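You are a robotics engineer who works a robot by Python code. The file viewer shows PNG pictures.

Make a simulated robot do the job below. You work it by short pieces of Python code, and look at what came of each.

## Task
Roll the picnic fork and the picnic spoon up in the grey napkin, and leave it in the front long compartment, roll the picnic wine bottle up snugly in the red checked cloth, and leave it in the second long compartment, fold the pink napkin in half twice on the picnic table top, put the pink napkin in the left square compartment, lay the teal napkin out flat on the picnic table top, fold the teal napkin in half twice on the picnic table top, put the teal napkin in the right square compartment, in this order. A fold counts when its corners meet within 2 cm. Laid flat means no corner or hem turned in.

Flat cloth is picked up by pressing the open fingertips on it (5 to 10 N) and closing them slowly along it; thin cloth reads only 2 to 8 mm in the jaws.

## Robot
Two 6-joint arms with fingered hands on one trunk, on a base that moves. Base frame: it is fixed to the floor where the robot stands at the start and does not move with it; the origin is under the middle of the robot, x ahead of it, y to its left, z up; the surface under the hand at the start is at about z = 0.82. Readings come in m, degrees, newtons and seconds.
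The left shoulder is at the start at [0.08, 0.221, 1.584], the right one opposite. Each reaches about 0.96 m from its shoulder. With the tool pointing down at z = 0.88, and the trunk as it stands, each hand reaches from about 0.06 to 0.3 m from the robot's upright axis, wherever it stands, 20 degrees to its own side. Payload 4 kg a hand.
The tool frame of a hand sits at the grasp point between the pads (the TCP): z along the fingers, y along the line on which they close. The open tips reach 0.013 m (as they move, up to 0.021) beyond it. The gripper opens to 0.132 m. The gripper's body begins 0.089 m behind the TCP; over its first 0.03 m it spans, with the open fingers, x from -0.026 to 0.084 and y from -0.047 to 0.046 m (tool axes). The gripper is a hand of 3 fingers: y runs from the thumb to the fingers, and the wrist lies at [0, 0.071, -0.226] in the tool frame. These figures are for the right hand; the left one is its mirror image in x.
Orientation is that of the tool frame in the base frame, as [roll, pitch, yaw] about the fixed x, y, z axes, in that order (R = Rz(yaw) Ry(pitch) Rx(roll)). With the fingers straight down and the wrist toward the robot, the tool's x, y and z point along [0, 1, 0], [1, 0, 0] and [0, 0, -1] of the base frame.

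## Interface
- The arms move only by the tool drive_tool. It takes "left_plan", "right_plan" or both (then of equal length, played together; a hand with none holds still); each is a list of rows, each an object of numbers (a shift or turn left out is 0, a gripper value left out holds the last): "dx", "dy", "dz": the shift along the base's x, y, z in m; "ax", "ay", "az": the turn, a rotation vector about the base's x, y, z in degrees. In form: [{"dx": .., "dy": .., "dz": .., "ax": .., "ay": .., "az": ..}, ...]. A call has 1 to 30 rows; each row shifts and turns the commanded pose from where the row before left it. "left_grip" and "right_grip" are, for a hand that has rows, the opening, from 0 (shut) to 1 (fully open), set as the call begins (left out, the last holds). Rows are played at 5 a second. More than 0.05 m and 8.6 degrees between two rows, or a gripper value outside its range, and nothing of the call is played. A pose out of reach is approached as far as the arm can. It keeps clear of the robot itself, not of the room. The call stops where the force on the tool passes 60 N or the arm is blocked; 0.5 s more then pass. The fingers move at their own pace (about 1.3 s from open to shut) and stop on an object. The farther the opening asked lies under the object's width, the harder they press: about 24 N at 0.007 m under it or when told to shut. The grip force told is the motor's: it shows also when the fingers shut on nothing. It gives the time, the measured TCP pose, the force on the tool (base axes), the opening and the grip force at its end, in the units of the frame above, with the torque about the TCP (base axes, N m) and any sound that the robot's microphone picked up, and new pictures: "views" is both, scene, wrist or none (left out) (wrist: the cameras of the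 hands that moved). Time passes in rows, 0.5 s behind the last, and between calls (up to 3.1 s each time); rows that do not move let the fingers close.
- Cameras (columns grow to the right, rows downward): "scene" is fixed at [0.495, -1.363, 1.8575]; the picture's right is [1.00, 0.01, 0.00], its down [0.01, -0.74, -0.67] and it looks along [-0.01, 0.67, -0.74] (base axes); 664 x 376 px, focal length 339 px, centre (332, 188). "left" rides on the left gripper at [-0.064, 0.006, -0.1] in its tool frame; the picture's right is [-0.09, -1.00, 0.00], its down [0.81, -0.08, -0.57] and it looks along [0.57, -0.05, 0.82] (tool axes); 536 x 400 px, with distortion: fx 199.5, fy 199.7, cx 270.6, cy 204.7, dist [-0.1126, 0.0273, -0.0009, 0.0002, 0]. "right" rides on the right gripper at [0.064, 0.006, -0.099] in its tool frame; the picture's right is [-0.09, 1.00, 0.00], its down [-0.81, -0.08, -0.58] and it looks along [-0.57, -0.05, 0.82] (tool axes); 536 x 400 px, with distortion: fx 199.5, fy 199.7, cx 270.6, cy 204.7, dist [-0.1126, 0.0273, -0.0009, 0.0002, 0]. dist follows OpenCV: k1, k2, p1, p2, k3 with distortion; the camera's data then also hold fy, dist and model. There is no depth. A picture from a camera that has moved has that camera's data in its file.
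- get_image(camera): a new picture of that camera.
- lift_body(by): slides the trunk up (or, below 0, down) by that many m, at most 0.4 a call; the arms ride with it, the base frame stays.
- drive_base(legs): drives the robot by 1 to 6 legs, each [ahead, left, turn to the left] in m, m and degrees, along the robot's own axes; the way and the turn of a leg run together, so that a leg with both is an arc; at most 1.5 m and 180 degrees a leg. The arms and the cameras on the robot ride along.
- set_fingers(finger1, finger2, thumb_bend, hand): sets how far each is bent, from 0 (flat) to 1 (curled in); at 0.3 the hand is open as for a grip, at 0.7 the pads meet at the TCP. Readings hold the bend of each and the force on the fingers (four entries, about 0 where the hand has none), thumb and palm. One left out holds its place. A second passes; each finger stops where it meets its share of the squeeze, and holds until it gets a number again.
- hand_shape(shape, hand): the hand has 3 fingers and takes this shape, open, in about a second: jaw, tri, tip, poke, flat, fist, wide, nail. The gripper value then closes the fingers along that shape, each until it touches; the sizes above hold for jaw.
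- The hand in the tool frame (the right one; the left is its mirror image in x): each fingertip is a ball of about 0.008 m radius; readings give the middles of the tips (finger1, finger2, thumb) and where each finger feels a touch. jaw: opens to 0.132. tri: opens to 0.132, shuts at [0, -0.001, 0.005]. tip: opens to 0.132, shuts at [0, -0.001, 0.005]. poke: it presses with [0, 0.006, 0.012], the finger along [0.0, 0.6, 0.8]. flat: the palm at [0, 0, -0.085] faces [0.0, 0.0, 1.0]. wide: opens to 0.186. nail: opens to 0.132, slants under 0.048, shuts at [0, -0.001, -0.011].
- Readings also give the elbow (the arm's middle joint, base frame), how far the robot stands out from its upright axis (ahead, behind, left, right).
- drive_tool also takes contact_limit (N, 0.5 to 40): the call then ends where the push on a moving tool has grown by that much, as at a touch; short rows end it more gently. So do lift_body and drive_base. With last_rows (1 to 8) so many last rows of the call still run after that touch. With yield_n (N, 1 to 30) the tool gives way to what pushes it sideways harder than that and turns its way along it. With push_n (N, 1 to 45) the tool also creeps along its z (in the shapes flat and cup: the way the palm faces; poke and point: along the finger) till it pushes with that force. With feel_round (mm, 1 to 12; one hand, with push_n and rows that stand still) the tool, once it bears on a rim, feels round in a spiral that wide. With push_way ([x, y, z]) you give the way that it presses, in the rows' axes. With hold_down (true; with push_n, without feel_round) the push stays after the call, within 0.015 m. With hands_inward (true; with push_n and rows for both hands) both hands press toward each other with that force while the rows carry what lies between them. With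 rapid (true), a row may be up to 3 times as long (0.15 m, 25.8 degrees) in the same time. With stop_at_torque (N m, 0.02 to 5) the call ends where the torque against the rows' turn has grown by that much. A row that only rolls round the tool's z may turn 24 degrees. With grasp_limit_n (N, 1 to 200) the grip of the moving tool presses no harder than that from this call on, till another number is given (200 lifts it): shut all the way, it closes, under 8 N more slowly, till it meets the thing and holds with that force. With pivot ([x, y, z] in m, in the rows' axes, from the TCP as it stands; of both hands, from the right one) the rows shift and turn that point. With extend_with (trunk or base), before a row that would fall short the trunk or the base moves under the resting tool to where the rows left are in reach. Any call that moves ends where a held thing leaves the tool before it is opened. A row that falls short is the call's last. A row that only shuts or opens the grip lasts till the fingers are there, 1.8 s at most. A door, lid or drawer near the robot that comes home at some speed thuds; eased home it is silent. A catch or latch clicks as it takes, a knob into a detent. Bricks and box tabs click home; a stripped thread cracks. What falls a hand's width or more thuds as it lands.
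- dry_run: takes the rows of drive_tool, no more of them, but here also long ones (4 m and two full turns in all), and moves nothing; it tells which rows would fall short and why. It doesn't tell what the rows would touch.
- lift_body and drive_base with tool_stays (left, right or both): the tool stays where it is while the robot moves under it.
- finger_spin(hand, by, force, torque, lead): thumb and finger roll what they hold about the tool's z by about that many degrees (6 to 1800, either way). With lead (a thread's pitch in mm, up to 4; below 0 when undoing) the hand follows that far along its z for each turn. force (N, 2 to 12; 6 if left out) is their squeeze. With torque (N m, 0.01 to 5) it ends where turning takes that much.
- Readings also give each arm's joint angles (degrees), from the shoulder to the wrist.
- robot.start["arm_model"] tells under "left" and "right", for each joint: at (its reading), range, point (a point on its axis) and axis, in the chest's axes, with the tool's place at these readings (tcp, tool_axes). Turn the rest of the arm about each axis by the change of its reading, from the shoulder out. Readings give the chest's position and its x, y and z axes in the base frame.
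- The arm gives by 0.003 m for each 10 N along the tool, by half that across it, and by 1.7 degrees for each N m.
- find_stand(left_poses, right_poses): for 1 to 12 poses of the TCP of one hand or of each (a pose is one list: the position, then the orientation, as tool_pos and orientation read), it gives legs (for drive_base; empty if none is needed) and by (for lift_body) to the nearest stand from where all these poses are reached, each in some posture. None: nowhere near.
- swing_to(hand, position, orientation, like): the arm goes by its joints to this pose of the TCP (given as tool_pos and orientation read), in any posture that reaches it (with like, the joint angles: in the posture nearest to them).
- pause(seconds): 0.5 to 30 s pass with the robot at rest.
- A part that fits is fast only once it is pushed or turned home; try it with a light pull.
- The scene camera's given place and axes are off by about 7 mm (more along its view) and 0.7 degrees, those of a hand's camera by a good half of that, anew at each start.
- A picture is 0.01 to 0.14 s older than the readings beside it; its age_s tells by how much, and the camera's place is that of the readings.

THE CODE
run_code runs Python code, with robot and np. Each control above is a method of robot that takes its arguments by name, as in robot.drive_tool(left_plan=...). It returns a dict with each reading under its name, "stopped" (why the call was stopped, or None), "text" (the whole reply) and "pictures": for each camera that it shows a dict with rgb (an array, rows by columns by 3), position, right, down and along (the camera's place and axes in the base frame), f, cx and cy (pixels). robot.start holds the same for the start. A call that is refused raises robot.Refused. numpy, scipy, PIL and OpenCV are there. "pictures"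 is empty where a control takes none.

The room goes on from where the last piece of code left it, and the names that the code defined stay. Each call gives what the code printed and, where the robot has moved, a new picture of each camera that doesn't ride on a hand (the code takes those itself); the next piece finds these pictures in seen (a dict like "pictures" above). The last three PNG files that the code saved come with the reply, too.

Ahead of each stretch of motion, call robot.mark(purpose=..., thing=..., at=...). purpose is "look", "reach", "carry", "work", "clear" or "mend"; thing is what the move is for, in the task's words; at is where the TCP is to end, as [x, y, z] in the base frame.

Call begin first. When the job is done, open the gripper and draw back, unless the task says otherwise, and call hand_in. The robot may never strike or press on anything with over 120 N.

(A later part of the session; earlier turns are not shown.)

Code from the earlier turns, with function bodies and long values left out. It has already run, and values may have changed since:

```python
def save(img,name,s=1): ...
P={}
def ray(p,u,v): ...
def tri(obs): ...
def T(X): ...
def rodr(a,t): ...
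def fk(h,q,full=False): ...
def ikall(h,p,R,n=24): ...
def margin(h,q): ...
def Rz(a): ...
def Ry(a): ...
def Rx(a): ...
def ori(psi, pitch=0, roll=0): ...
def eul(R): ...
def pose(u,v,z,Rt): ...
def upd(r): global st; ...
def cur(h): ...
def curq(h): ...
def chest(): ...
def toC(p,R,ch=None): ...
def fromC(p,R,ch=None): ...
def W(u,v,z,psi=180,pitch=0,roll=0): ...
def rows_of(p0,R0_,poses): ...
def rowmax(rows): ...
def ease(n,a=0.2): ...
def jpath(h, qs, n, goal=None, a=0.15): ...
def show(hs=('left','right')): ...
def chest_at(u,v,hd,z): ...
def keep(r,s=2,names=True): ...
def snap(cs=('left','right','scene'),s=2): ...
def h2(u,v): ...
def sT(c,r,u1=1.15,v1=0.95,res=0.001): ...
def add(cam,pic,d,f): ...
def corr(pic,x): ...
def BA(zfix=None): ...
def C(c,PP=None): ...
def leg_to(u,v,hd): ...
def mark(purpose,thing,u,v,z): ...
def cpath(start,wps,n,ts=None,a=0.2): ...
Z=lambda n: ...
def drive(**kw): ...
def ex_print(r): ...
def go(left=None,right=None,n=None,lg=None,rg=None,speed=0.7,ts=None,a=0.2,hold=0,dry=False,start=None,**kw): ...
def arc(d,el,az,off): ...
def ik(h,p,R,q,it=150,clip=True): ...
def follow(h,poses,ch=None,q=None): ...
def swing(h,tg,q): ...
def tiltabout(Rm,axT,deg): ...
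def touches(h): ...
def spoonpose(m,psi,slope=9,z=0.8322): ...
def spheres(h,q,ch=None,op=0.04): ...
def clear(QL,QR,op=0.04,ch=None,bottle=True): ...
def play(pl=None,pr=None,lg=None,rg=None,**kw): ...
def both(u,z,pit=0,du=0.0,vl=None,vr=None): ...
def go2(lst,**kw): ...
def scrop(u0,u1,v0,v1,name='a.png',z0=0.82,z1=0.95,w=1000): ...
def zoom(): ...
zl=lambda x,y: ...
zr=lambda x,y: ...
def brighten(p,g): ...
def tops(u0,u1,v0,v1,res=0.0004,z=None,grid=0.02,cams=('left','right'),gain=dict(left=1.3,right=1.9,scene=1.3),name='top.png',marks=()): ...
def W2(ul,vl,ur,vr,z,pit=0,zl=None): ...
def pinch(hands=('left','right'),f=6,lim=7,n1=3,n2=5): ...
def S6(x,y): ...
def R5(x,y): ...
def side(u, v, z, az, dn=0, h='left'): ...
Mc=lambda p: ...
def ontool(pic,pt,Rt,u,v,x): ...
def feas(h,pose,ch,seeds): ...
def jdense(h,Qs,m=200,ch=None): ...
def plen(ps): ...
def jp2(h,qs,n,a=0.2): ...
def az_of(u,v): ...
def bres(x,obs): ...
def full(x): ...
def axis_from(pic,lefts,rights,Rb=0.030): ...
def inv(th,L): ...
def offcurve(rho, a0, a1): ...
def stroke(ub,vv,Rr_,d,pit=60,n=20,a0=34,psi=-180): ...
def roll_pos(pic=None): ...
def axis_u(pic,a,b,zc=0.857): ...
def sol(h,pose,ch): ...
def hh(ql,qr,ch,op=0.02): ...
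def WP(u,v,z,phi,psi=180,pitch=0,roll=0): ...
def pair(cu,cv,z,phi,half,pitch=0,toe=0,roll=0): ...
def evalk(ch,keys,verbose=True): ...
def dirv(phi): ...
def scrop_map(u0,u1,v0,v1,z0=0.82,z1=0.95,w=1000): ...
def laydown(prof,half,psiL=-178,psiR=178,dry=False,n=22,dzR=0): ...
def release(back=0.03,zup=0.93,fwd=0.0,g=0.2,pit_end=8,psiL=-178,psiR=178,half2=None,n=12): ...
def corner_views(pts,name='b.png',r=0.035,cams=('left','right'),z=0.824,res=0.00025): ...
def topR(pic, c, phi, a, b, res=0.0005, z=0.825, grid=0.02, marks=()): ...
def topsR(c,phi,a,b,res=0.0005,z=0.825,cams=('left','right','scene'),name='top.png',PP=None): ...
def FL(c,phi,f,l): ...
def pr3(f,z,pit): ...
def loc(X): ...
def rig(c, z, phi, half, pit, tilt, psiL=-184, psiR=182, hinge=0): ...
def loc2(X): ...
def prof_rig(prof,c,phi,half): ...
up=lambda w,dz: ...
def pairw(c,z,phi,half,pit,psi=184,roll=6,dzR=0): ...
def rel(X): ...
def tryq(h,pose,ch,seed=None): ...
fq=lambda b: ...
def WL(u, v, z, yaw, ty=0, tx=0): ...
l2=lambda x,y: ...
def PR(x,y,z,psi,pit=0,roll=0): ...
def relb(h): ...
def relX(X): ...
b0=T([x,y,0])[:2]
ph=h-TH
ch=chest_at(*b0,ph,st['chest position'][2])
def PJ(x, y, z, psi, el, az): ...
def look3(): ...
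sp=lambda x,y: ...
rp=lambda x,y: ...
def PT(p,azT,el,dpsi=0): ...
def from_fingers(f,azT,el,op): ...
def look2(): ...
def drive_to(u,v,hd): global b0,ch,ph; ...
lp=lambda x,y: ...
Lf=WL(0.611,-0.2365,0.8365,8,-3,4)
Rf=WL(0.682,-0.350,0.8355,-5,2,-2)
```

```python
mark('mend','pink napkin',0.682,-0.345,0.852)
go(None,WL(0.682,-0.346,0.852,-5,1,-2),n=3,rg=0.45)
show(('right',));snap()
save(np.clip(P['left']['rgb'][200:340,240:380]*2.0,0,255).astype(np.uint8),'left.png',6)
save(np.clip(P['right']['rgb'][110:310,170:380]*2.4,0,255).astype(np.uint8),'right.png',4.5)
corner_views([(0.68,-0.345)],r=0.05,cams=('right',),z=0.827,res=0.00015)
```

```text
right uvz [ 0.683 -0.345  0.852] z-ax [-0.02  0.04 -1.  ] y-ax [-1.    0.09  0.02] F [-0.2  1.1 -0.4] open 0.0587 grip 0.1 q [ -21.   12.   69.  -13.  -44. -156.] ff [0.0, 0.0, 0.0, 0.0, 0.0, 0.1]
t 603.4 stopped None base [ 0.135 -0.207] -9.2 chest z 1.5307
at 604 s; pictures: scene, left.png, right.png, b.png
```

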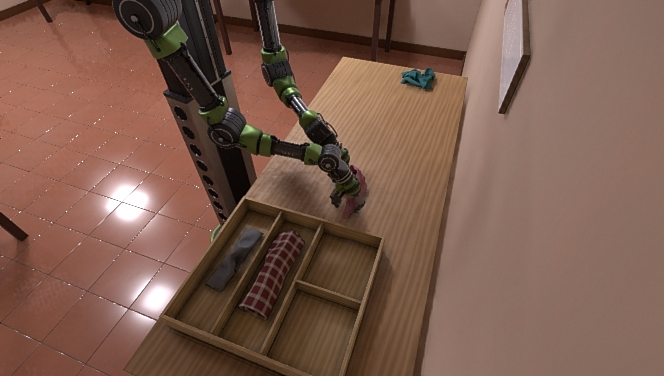

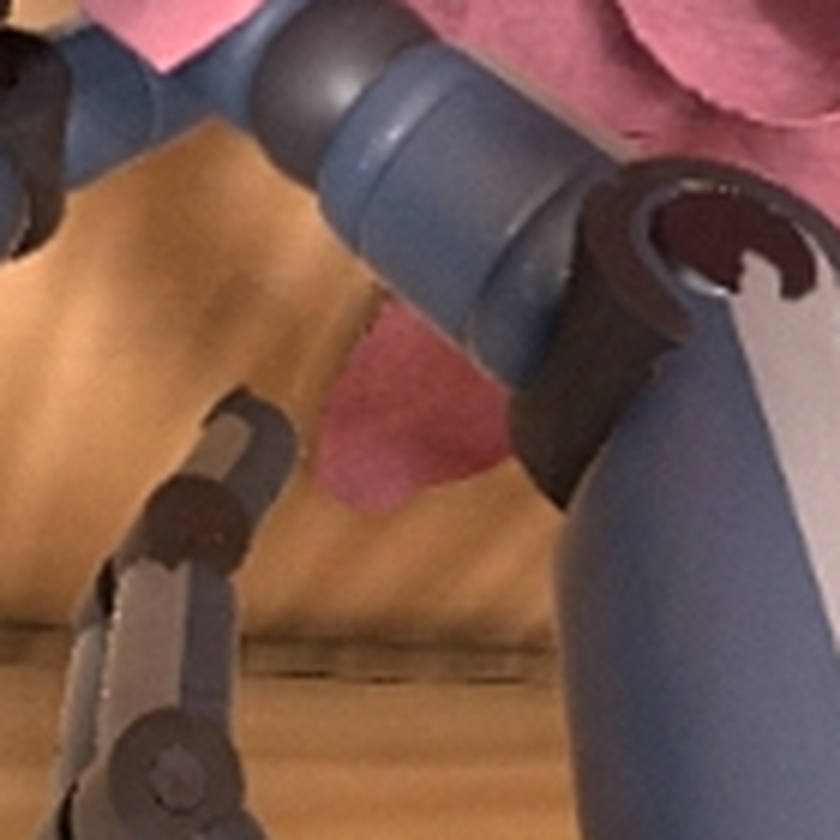

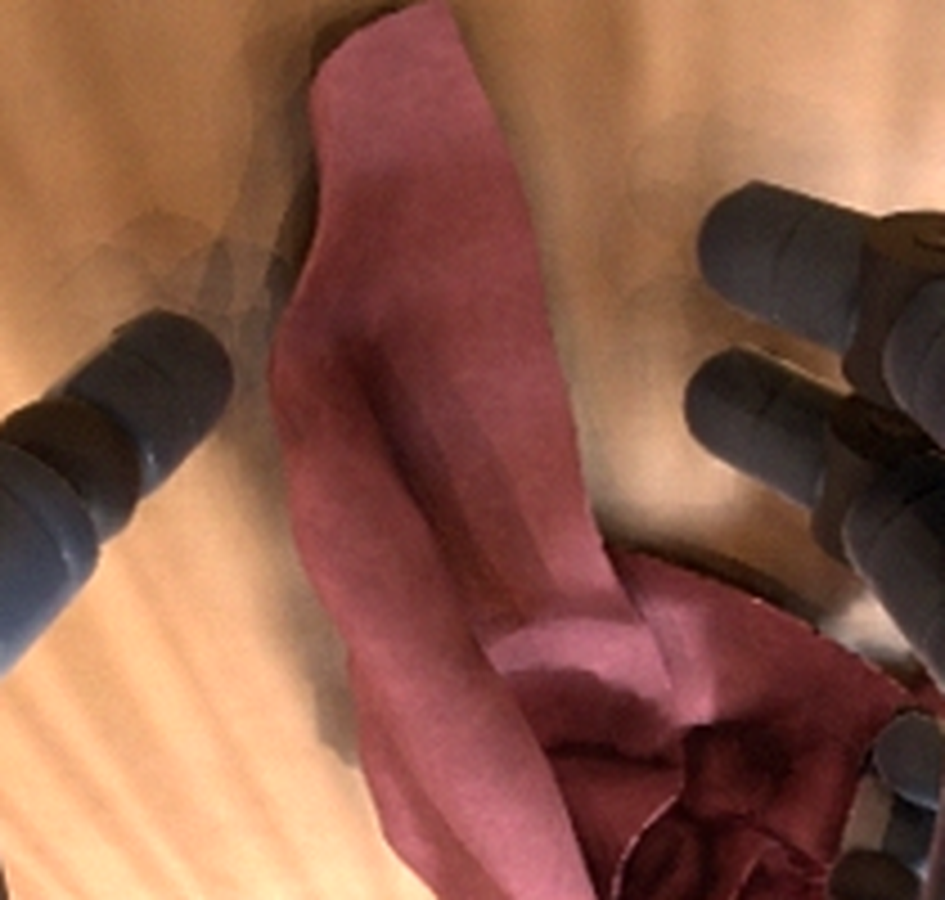

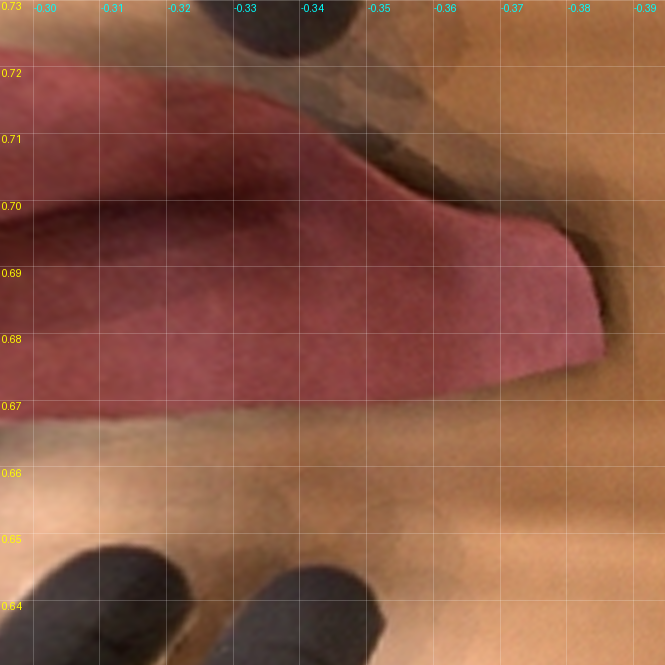

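```python
Rf=WL(0.692,-0.332,0.8365,0,1,-2)
evalk(ch,[(cur('left'),Rf)])
mark('mend','pink napkin',0.692,-0.332,0.836)
go(None,Rf,n=4,rg=0.42)
drive(right_plan=Z(2),push_n=5)
drive(right_plan=Z(7),push_n=5,right_grip=0,grasp_limit_n=7.5)
show();snap(('right',))
save(np.clip(P['right']['rgb'][110:310,170:380]*2.4,0,255).astype(np.uint8),'right.png',4.5)
```

```text
[-30, -2, 86, -34, -56, -119] [-22, 15, 62, -10, -39, -161] hh 0.027
left uvz [ 0.612 -0.236  0.862] z-ax [ 0.06 -0.06 -1.  ] y-ax [-0.99 -0.14 -0.05] F [ 0.  -0.1 -0.2] open 0.0 grip 18.4 q [ -31.   -2.   86.  -35.  -56. -118.] ff [0.0, 0.0, 0.0, 0.0, 0.0, 0.0]
right uvz [ 0.693 -0.332  0.835] z-ax [-0.01  0.03 -1.  ] y-ax [-1.   -0.    0.01] F [ 2.3 -0.3  6.7] open 0.0068 grip 0.1 q [ -22.   15.   62.  -11.  -38. -161.] ff [0.0, 0.1, 0.0, 0.1, 5.3, 0.0]
t 608.7 stopped None base [ 0.135 -0.207] -9.2 chest z 1.5308
at 609 s; pictures: scene, right.png
```

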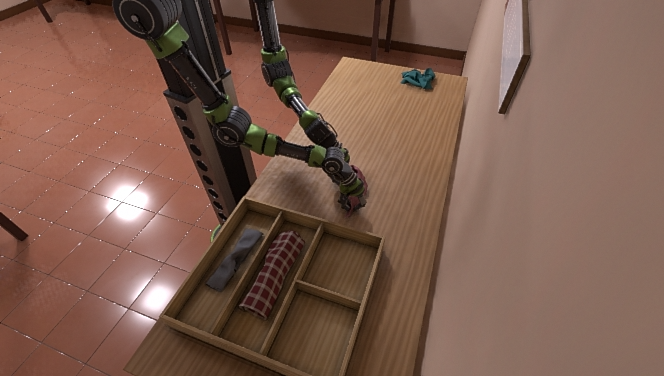

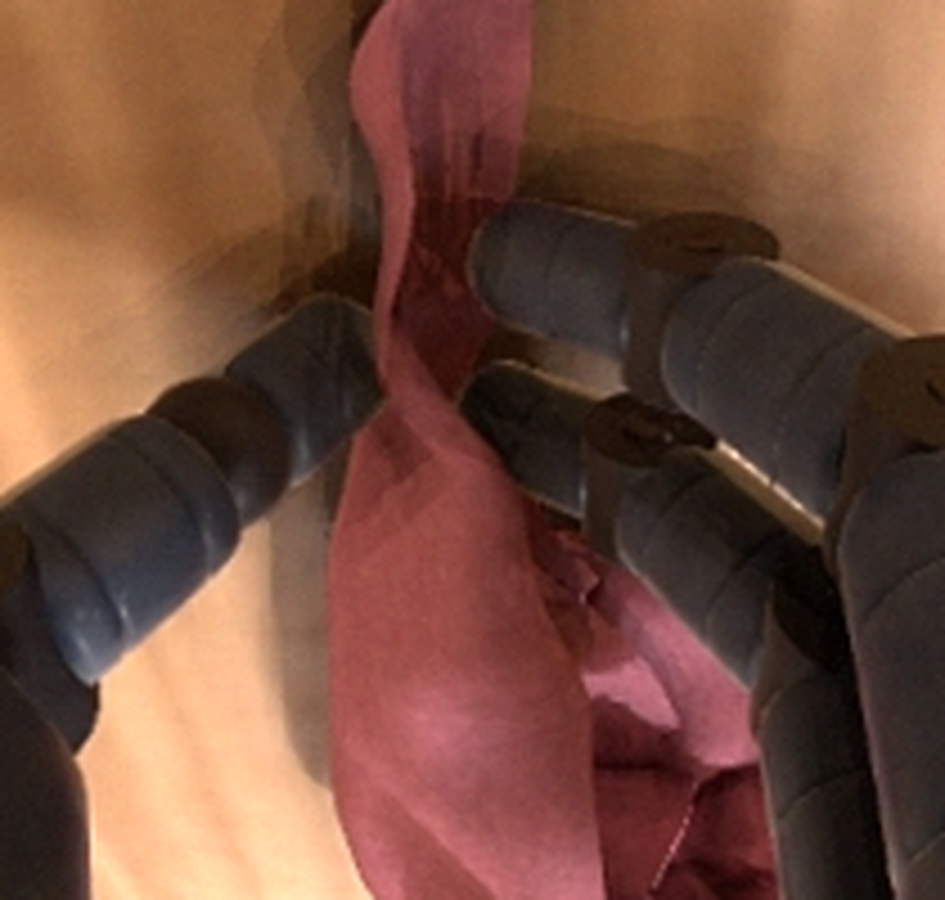

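```python
drive(right_plan=[dict(dz=0.001),dict(dz=0.0005)],right_grip=0,grasp_limit_n=18);show(('right',))
print(relb('left'),relb('right'))
wl=[PR(0.475,0.055,0.91,-163,4,-5),PR(0.51,0.095,1.03,-160,7,-7),PR(0.56,0.135,1.205,-155,10,-8)]
wr=[PR(0.565,-0.04,0.89,185,2,3),PR(0.565,-0.07,1.02,180,6,4),PR(0.56,-0.105,1.205,174,10,4)]
evalk(ch,list(zip(wl,wr)))
mark('mend','pink napkin',*FL(b0,ph,0.56,0.135),1.205)
go(wl,wr,n=18,lg=0,rg=0,ts=[0,1.2,2.8,5])
show();snap();scrop(0.55,0.80,-0.45,-0.1,z1=1.24)
```

```text
right uvz [ 0.693 -0.332  0.835] z-ax [-0.01  0.03 -1.  ] y-ax [-1.    0.    0.01] F [0.5 1.1 4.6] open 0.0 grip 18.5 q [ -22.   15.   62.  -10.  -38. -161.] ff [1.6, 0.0, 0.0, 0.0, 0.0, 0.1]
t 612.5 stopped None base [ 0.135 -0.207] -9.2 chest z 1.5307
[0.476 0.048 0.862] [ 0.571 -0.034  0.835]
     [-28, -4, 97, -29, -60, -125] [-22, 9, 78, -13, -47, -157] hh 0.032
     [-20, -2, 114, -23, -73, -137] [-19, 6, 103, -12, -64, -158] hh 0.075
     [-13, 16, 124, -19, -96, -147] [-16, 15, 124, -14, -91, -162] hh 0.131
left uvz [ 0.709 -0.166  1.203] z-ax [ 0.16 -0.17 -0.97] y-ax [-0.95 -0.29 -0.1 ] F [ 0.1 -6.6  0.4] open 0.0 grip 18.0 q [ -13.   16.  125.  -19.  -96. -147.] ff [0.1, 0.1, 0.0, 0.0, 0.1, 0.1]
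right uvz [ 0.67  -0.398  1.202] z-ax [ 0.18  0.05 -0.98] y-ax [-0.95  0.27 -0.16] F [ 0.6  7.  -0.2] open 0.0 grip 17.9 q [ -16.   15.  125.  -13.  -91. -162.] ff [0.1, 0.0, 0.1, 0.0, 0.0, 0.0]
t 616.8 stopped None base [ 0.135 -0.207] -9.2 chest z 1.5296
at 618 s; pictures: scene, left.png, right.png, a.png
```

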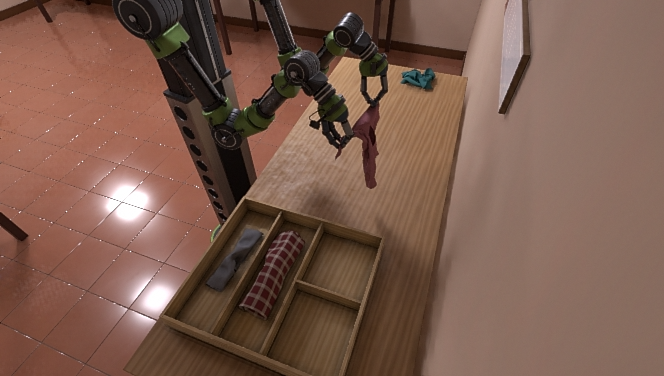

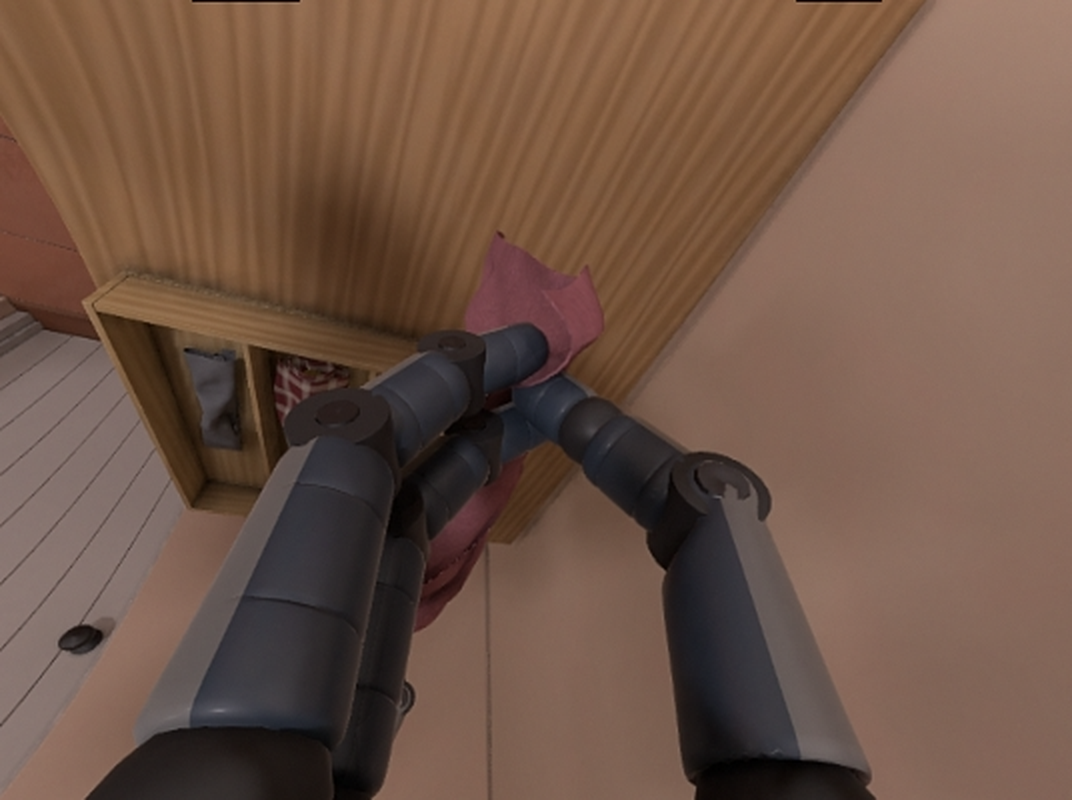

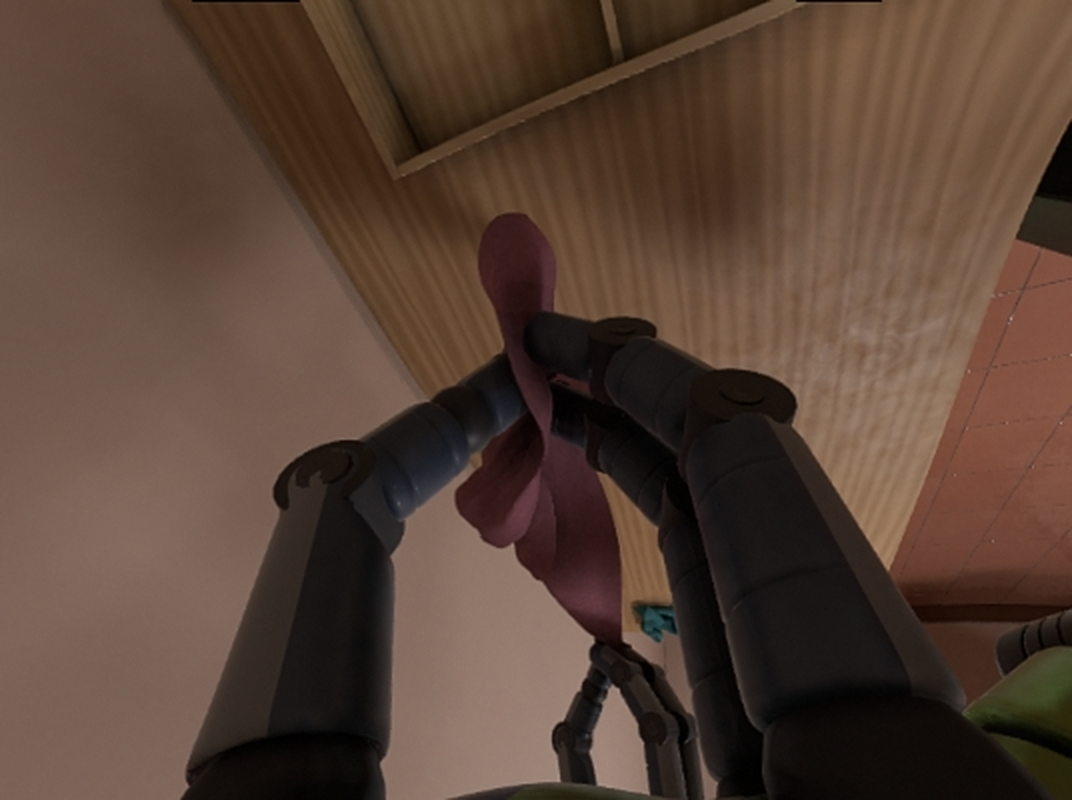

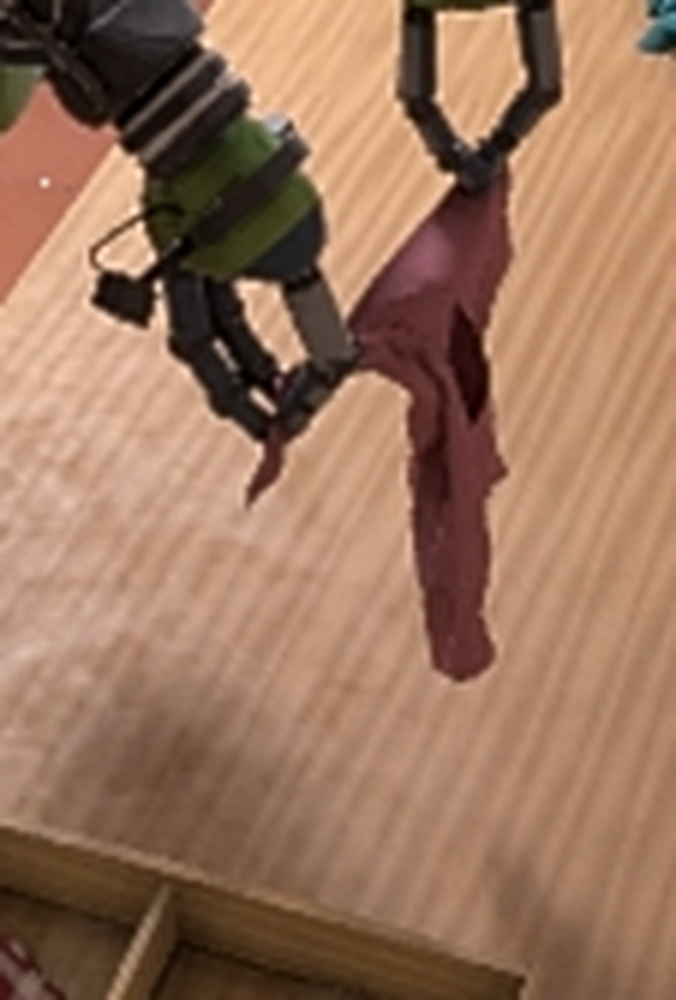

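```python
save(np.clip(P['right']['rgb'][100:340,200:340][::-1,::-1]*2.6,0,255).astype(np.uint8),'r0.png',4.5)
mark('mend','pink napkin',0.62,0.0,1.2)
go(PR(0.56,0.131,1.205,-155,10,-8),PR(0.56,-0.101,1.205,174,10,4),n=2,lg=0,rg=0)
drive_to(0.13,0.27,-48)
show();snap();scrop(0.38,0.66,-0.28,-0.02,z1=1.24)
save(np.clip(P['right']['rgb'][100:340,200:340][::-1,::-1]*2.6,0,255).astype(np.uint8),'right.png',4.5)
save(np.clip(P['left']['rgb'][100:340,190:330][::-1,::-1]*2.2,0,255).astype(np.uint8),'left.png',4.5)
```

```text
left uvz [ 0.6   -0.051  1.207] z-ax [ 0.02 -0.22 -0.98] y-ax [-0.93  0.35 -0.09] F [-2.5 -3.7 -0.4] open 0.0 grip 18.2 q [ -14.   16.  124.  -20.  -97. -147.] ff [0.2, 0.1, 0.1, 0.0, 0.0, 0.0]
right uvz [ 0.428 -0.21   1.206] z-ax [ 0.16 -0.08 -0.98] y-ax [-0.58  0.8  -0.16] F [ 3.3  3.3 -0.7] open 0.0 grip 17.9 q [ -17.   16.  124.  -14.  -92. -162.] ff [0.0, 0.0, 0.0, 0.0, 0.0, 0.0]
t 622.7 stopped None base [0.126 0.27 ] -47.1 chest z 1.5308
at 624 s; pictures: scene, a.png, right.png, left.png
```

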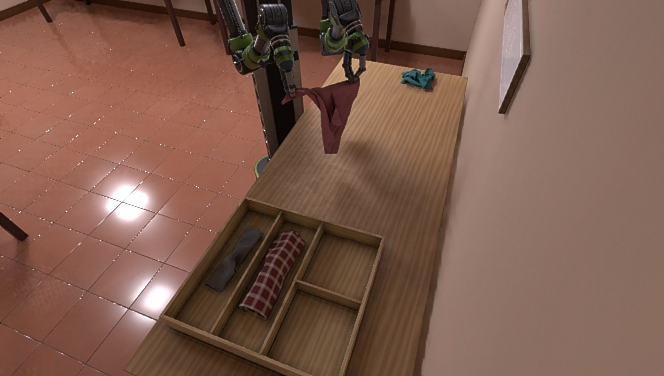

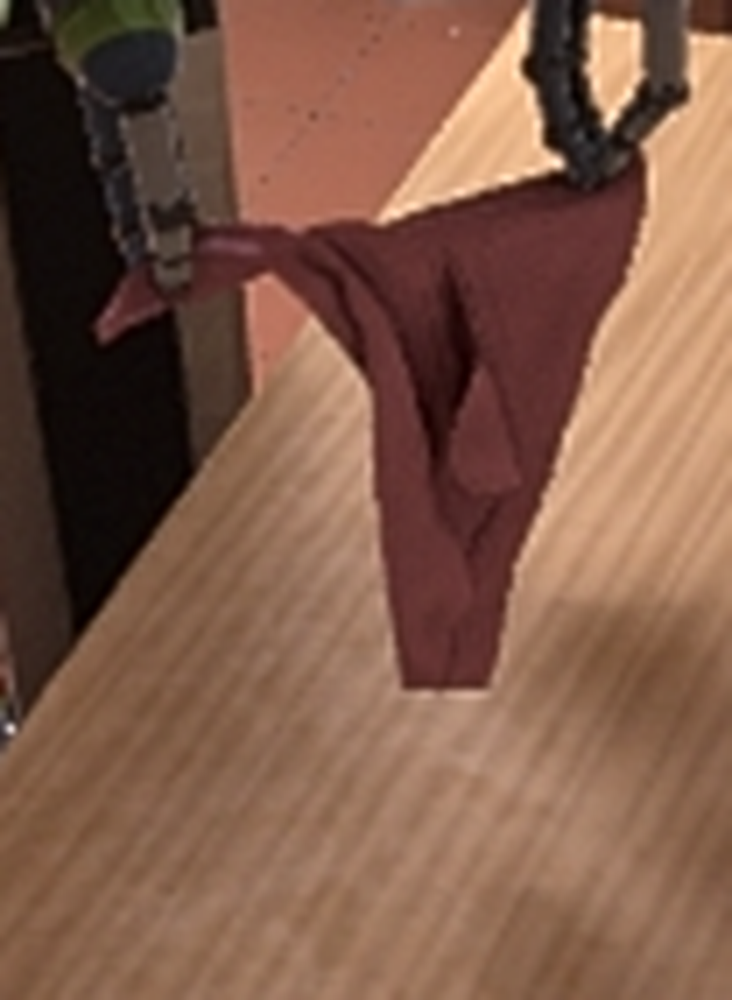

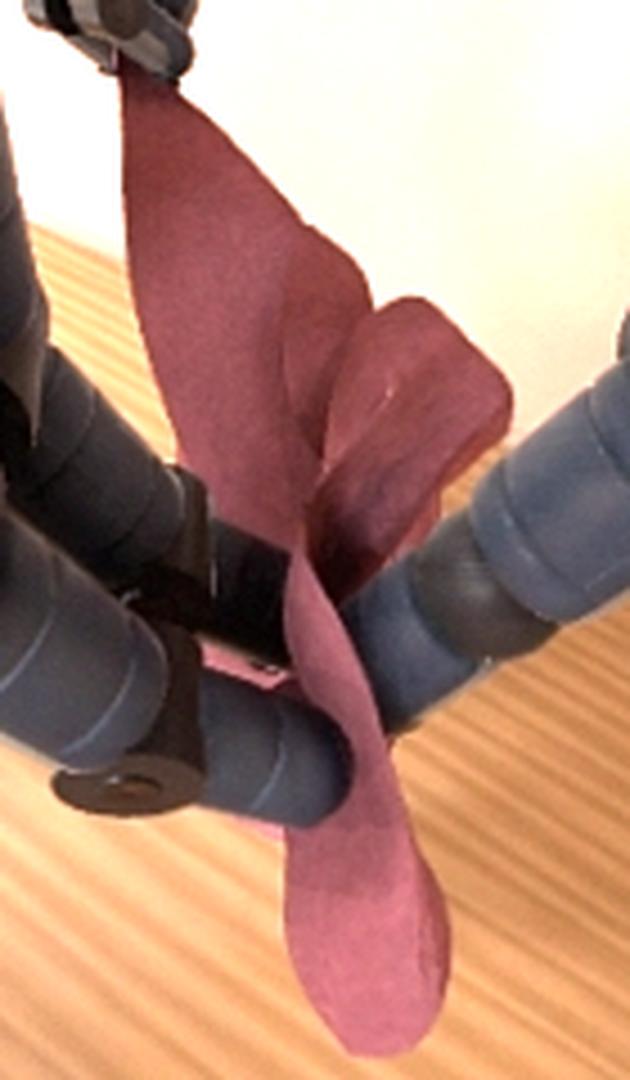

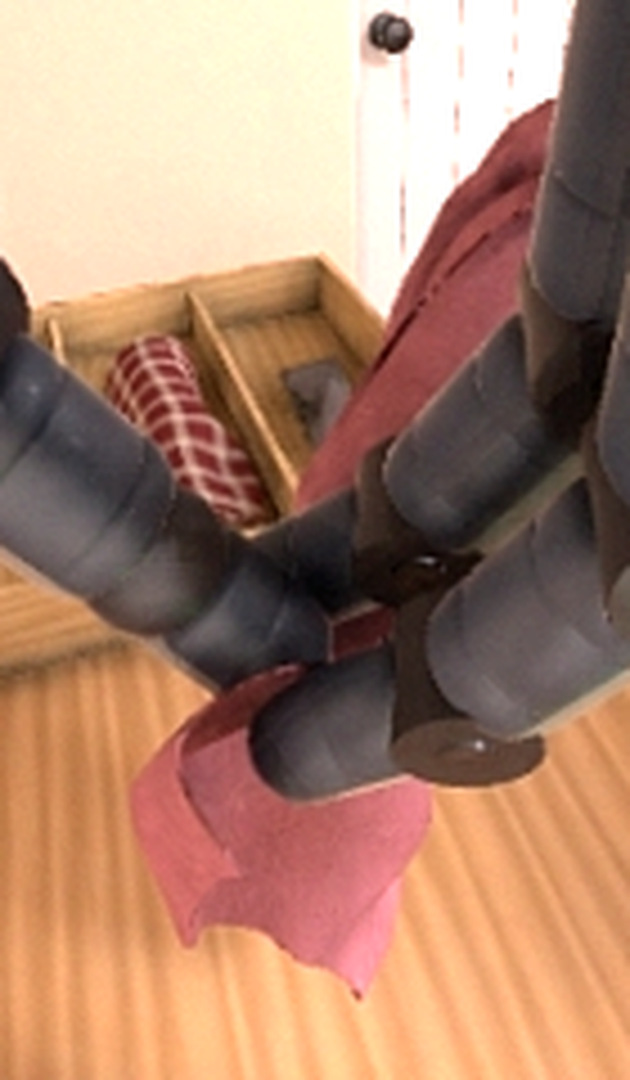

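```python
m=scrop_map(0.38,0.66,-0.28,-0.02,z1=1.24)
lp=lambda x,y:(329-((x+.5)/4.5-.5),339-((y+.5)/4.5-.5))
print(relb('left'),relb('right'))
for a_ in((190,945),(360,995),(240,875),(133,800)):
  for b_ in((403,688),(490,688),(520,487),(470,560)):
    X,e=tri([(C('left'),*lp(*a_)),(C('scene'),*m(*b_))])
    if e[0]<0.012:print(a_,b_,relX(X),np.round(e,4))
save(np.clip(P['scene']['rgb'][75:162,275:368]*2.6,0,255).astype(np.uint8),'a.png',11)
save(np.clip(P['left']['rgb'][105:205,225:315][::-1,::-1]*2.0,0,255).astype(np.uint8),'left.png',10)
```

```text
[0.558 0.128 1.207] [ 0.558 -0.105  1.206]
(360, 995) (490, 688) [0.588 0.053 0.899] [0.002 0.002]
(360, 995) (520, 487) [0.562 0.09  1.015] [0.005 0.005]
(240, 875) (490, 688) [0.643 0.039 0.946] [0.008 0.008]
at 624 s; pictures: a.png, left.png
```

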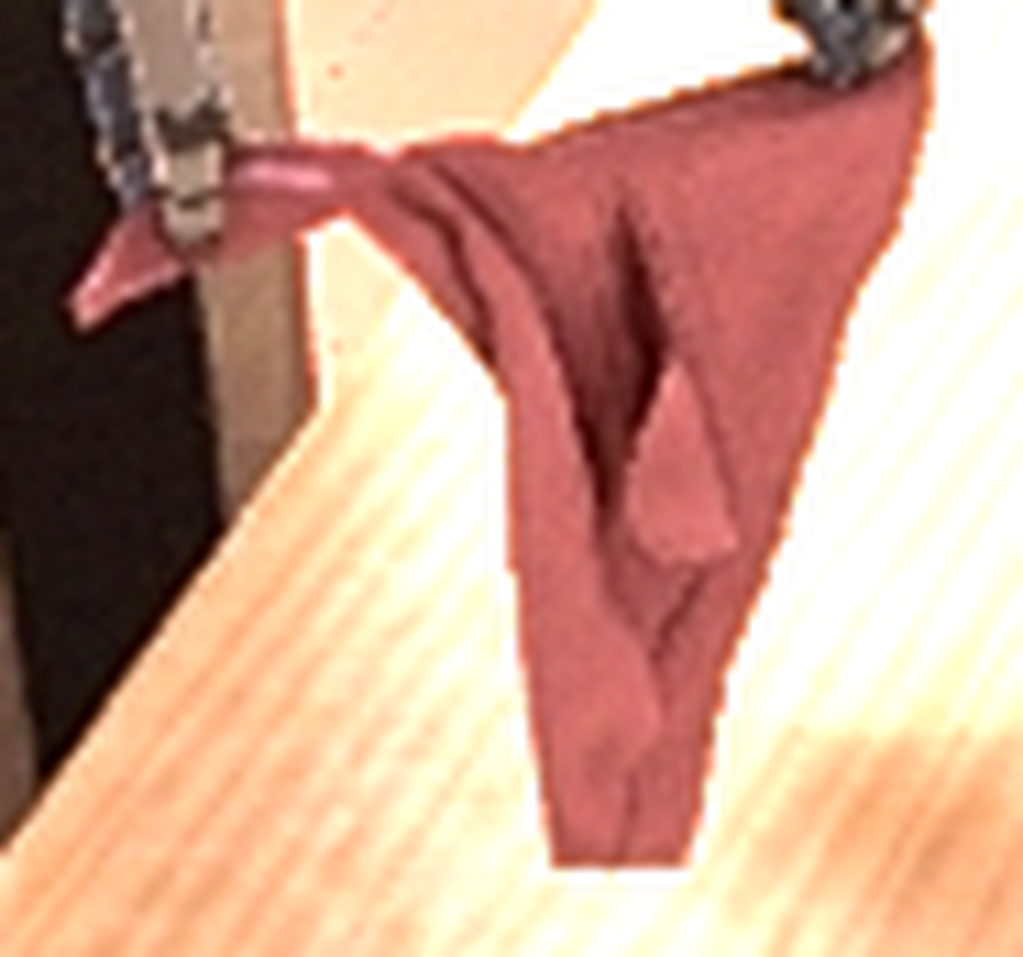

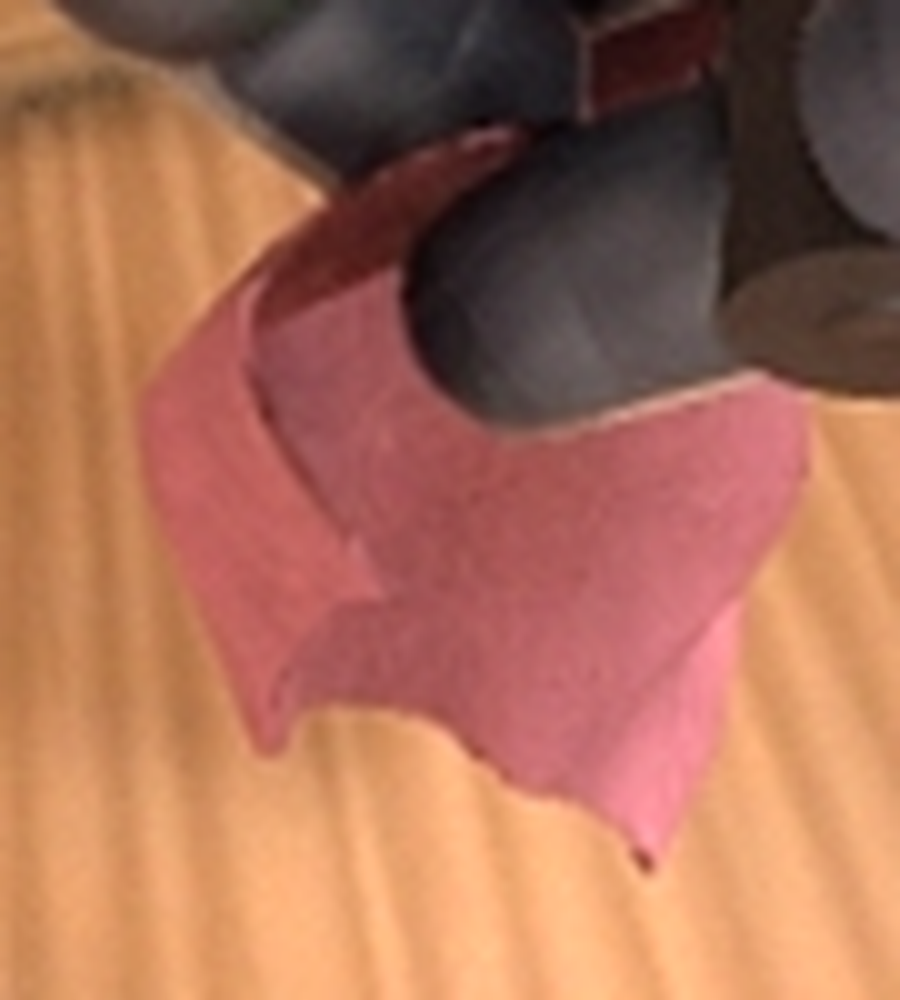

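```python
wl=[PR(0.56,0.10,1.19,-158,10,-10),PR(0.56,0.045,1.10,-160,10,-22)]
wr=[PR(0.565,-0.095,1.23,172,12,2),PR(0.60,-0.08,1.30,165,18,-8)]
evalk(ch,list(zip(wl,wr)))
mark('mend','pink napkin',*FL(b0,ph,0.60,-0.08),1.30)
go(wl,wr,n=8,lg=0,rg=0)
go(PR(0.55,0.22,1.09,-160,8,-40),None,n=9,lg=0.4)
show();snap()
def look3():
    save(np.clip(P['left']['rgb'][80:380,130:430][::-1,::-1]*1.9,0,255).astype(np.uint8),'left.png',3.4)
    save(np.clip(P['right']['rgb'][50:270,150:400]*2.4,0,255).astype(np.uint8),'right.png',4)
    save(np.clip(P['scene']['rgb'][45:190,260:370]*2.4,0,255).astype(np.uint8),'a.png',7)
look3()
```

```text
[-17, 14, 122, -19, -93, -144] [-19, 18, 124, -19, -93, -161] hh 0.090
     [-18, 6, 114, -11, -75, -133] [-26, 28, 119, -35, -95, -163] hh 0.090
left uvz [0.662 0.019 1.087] z-ax [-0.37 -0.53 -0.76] y-ax [-0.89  0.45  0.12] F [0.3 0.5 0.8] open 0.053 grip 0.1 q [  18.    4.  111.   29.  -75. -158.] ff [0.0, 0.1, 0.0, 0.0, 0.0, 0.0]
right uvz [ 0.477 -0.224  1.3  ] z-ax [ 0.11 -0.32 -0.94] y-ax [-0.47  0.82 -0.33] F [-0.4  0.1  0.2] open 0.0 grip 18.2 q [ -26.   29.  119.  -35.  -95. -163.] ff [0.0, 0.1, 0.0, 0.1, 0.0, 0.1]
t 629.0 stopped None base [0.126 0.27 ] -47.1 chest z 1.5291
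at 631 s; pictures: scene, left.png, right.png, a.png
```

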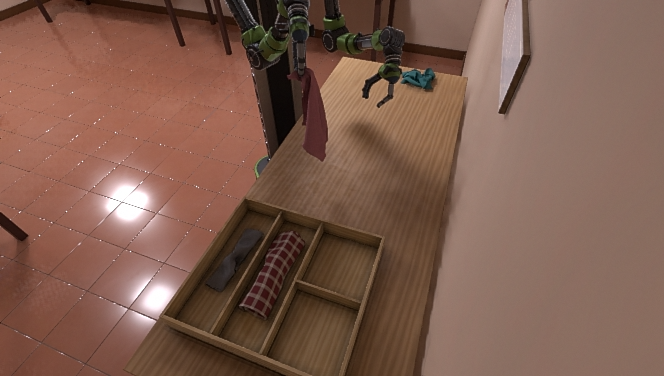

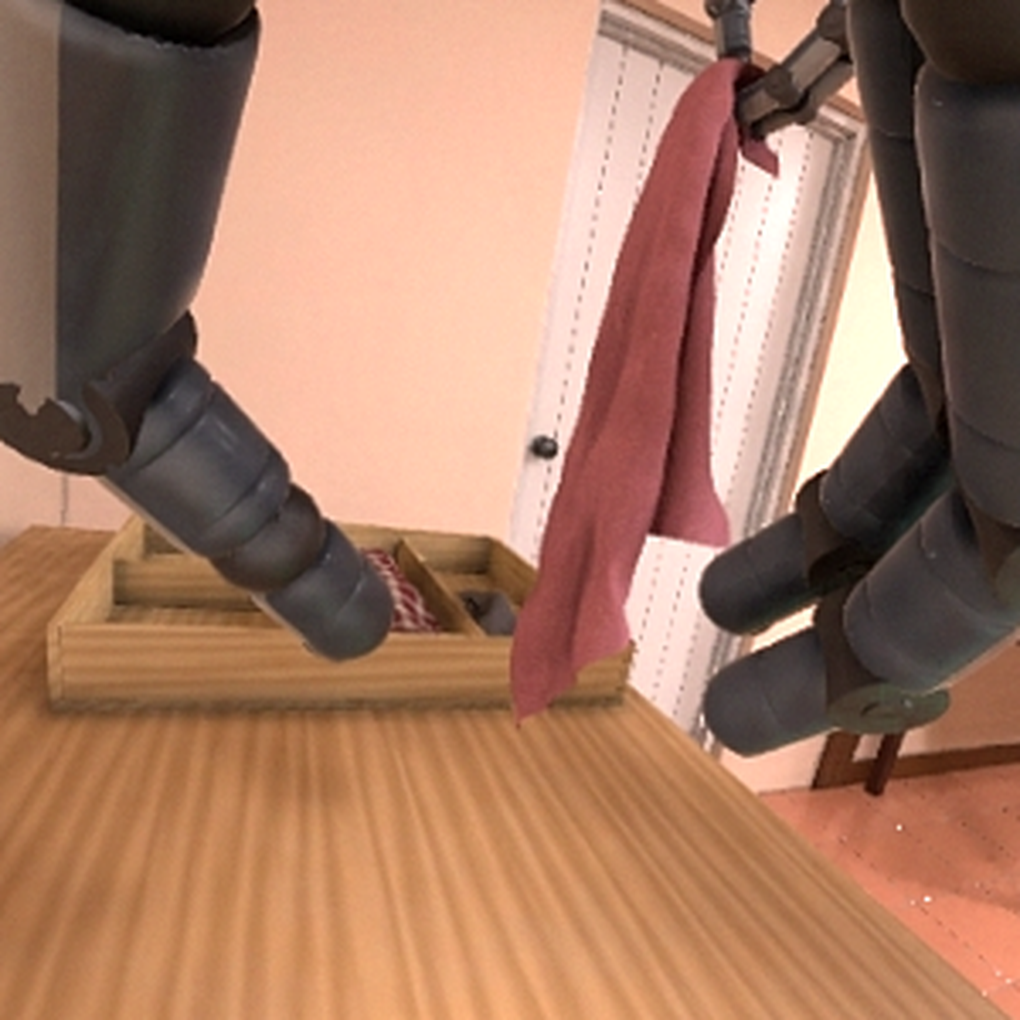

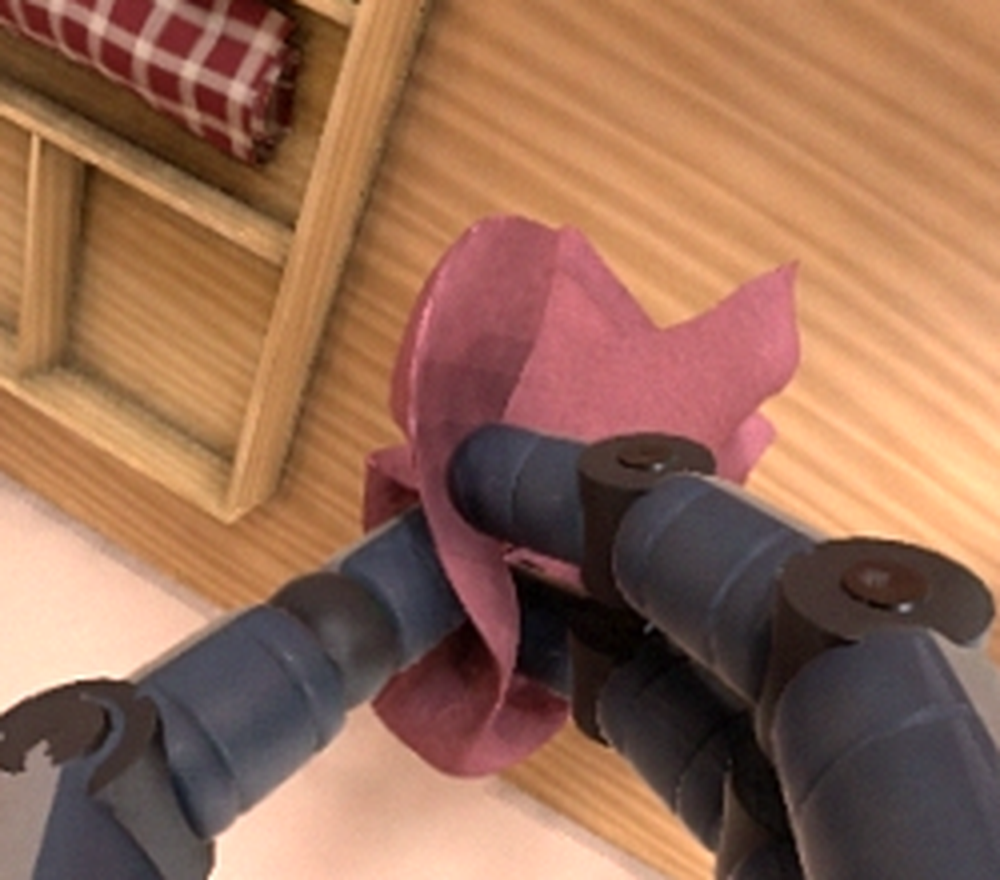

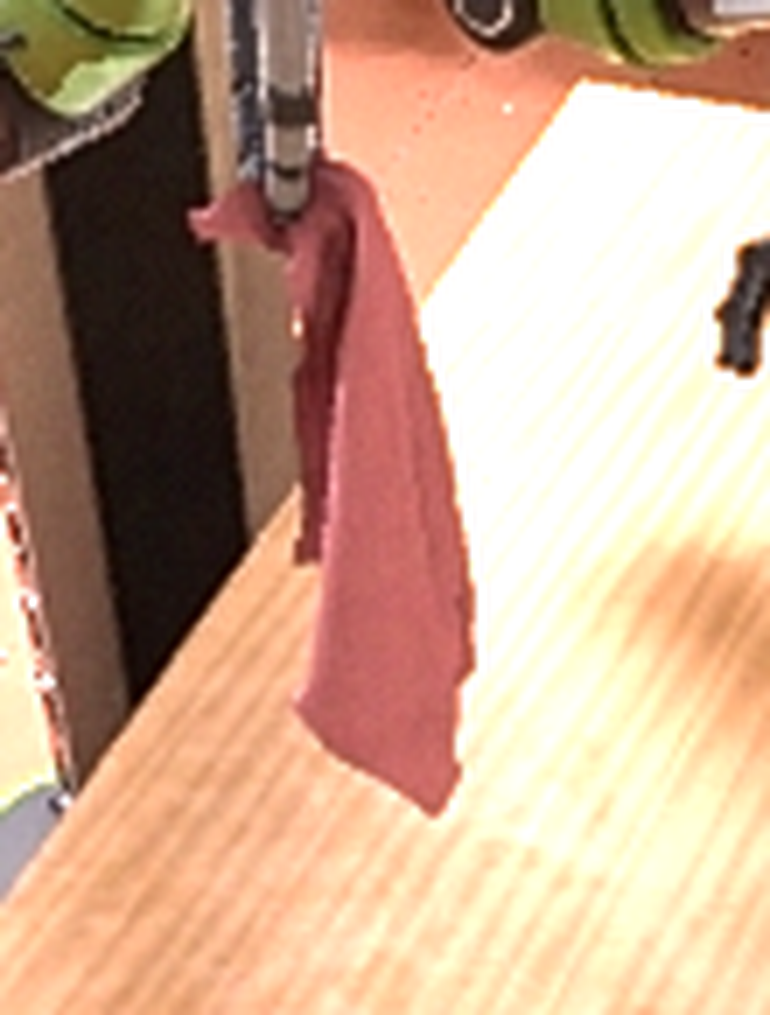

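```python
snap();look3()
lp=lambda x,y:(429-((x+.5)/3.4-.5),379-((y+.5)/3.4-.5));rp=lambda x,y:(150+(x+.5)/4-.5,50+(y+.5)/4-.5);sp=lambda x,y:(260+(x+.5)/7-.5,45+(y+.5)/7-.5)
def tr(nm,l=None,r=None,s=None):
    o=[(C(c),*f(*q)) for c,f,q in(('left',lp,l),('right',rp,r),('scene',sp,s)) if q is not None]
    X,e=tri(o);print(nm,'rob',relX(X),'tab',T(X).round(3),np.round(e,4));return X
print(relb('right'))
tr('K1',(728,545),(797,262),(298,565));tr('K1b',(728,545),(797,262));tr('K1c',(728,545),None,(298,565))
tr('K2',None,(575,232),(297,705));tr('bot',(520,725),None,(438,817));tr('lobe',(630,645),(775,435));tr('lobe',(630,645),None,(470,670))
```

```text
[ 0.601 -0.078  1.3  ]
K1 rob [ 0.558 -0.077  1.062] tab [ 0.449 -0.191  1.062] [0.001 0.001 0.001]
K1b rob [ 0.558 -0.076  1.062] tab [ 0.449 -0.19   1.062] [0.001 0.001]
K1c rob [ 0.557 -0.077  1.062] tab [ 0.448 -0.19   1.062] [0. 0.]
K2 rob [ 0.644 -0.109  1.043] tab [ 0.484 -0.276  1.043] [0.001 0.001]
bot rob [ 0.645 -0.032  0.931] tab [ 0.541 -0.224  0.931] [0.004 0.004]
lobe rob [0.582 0.006 1.013] tab [ 0.526 -0.152  1.013] [0. 0.]
lobe rob [ 0.593 -0.     1.002] tab [ 0.529 -0.164  1.002] [0.012 0.012]
at 634 s; pictures: left.png, right.png, a.png
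```

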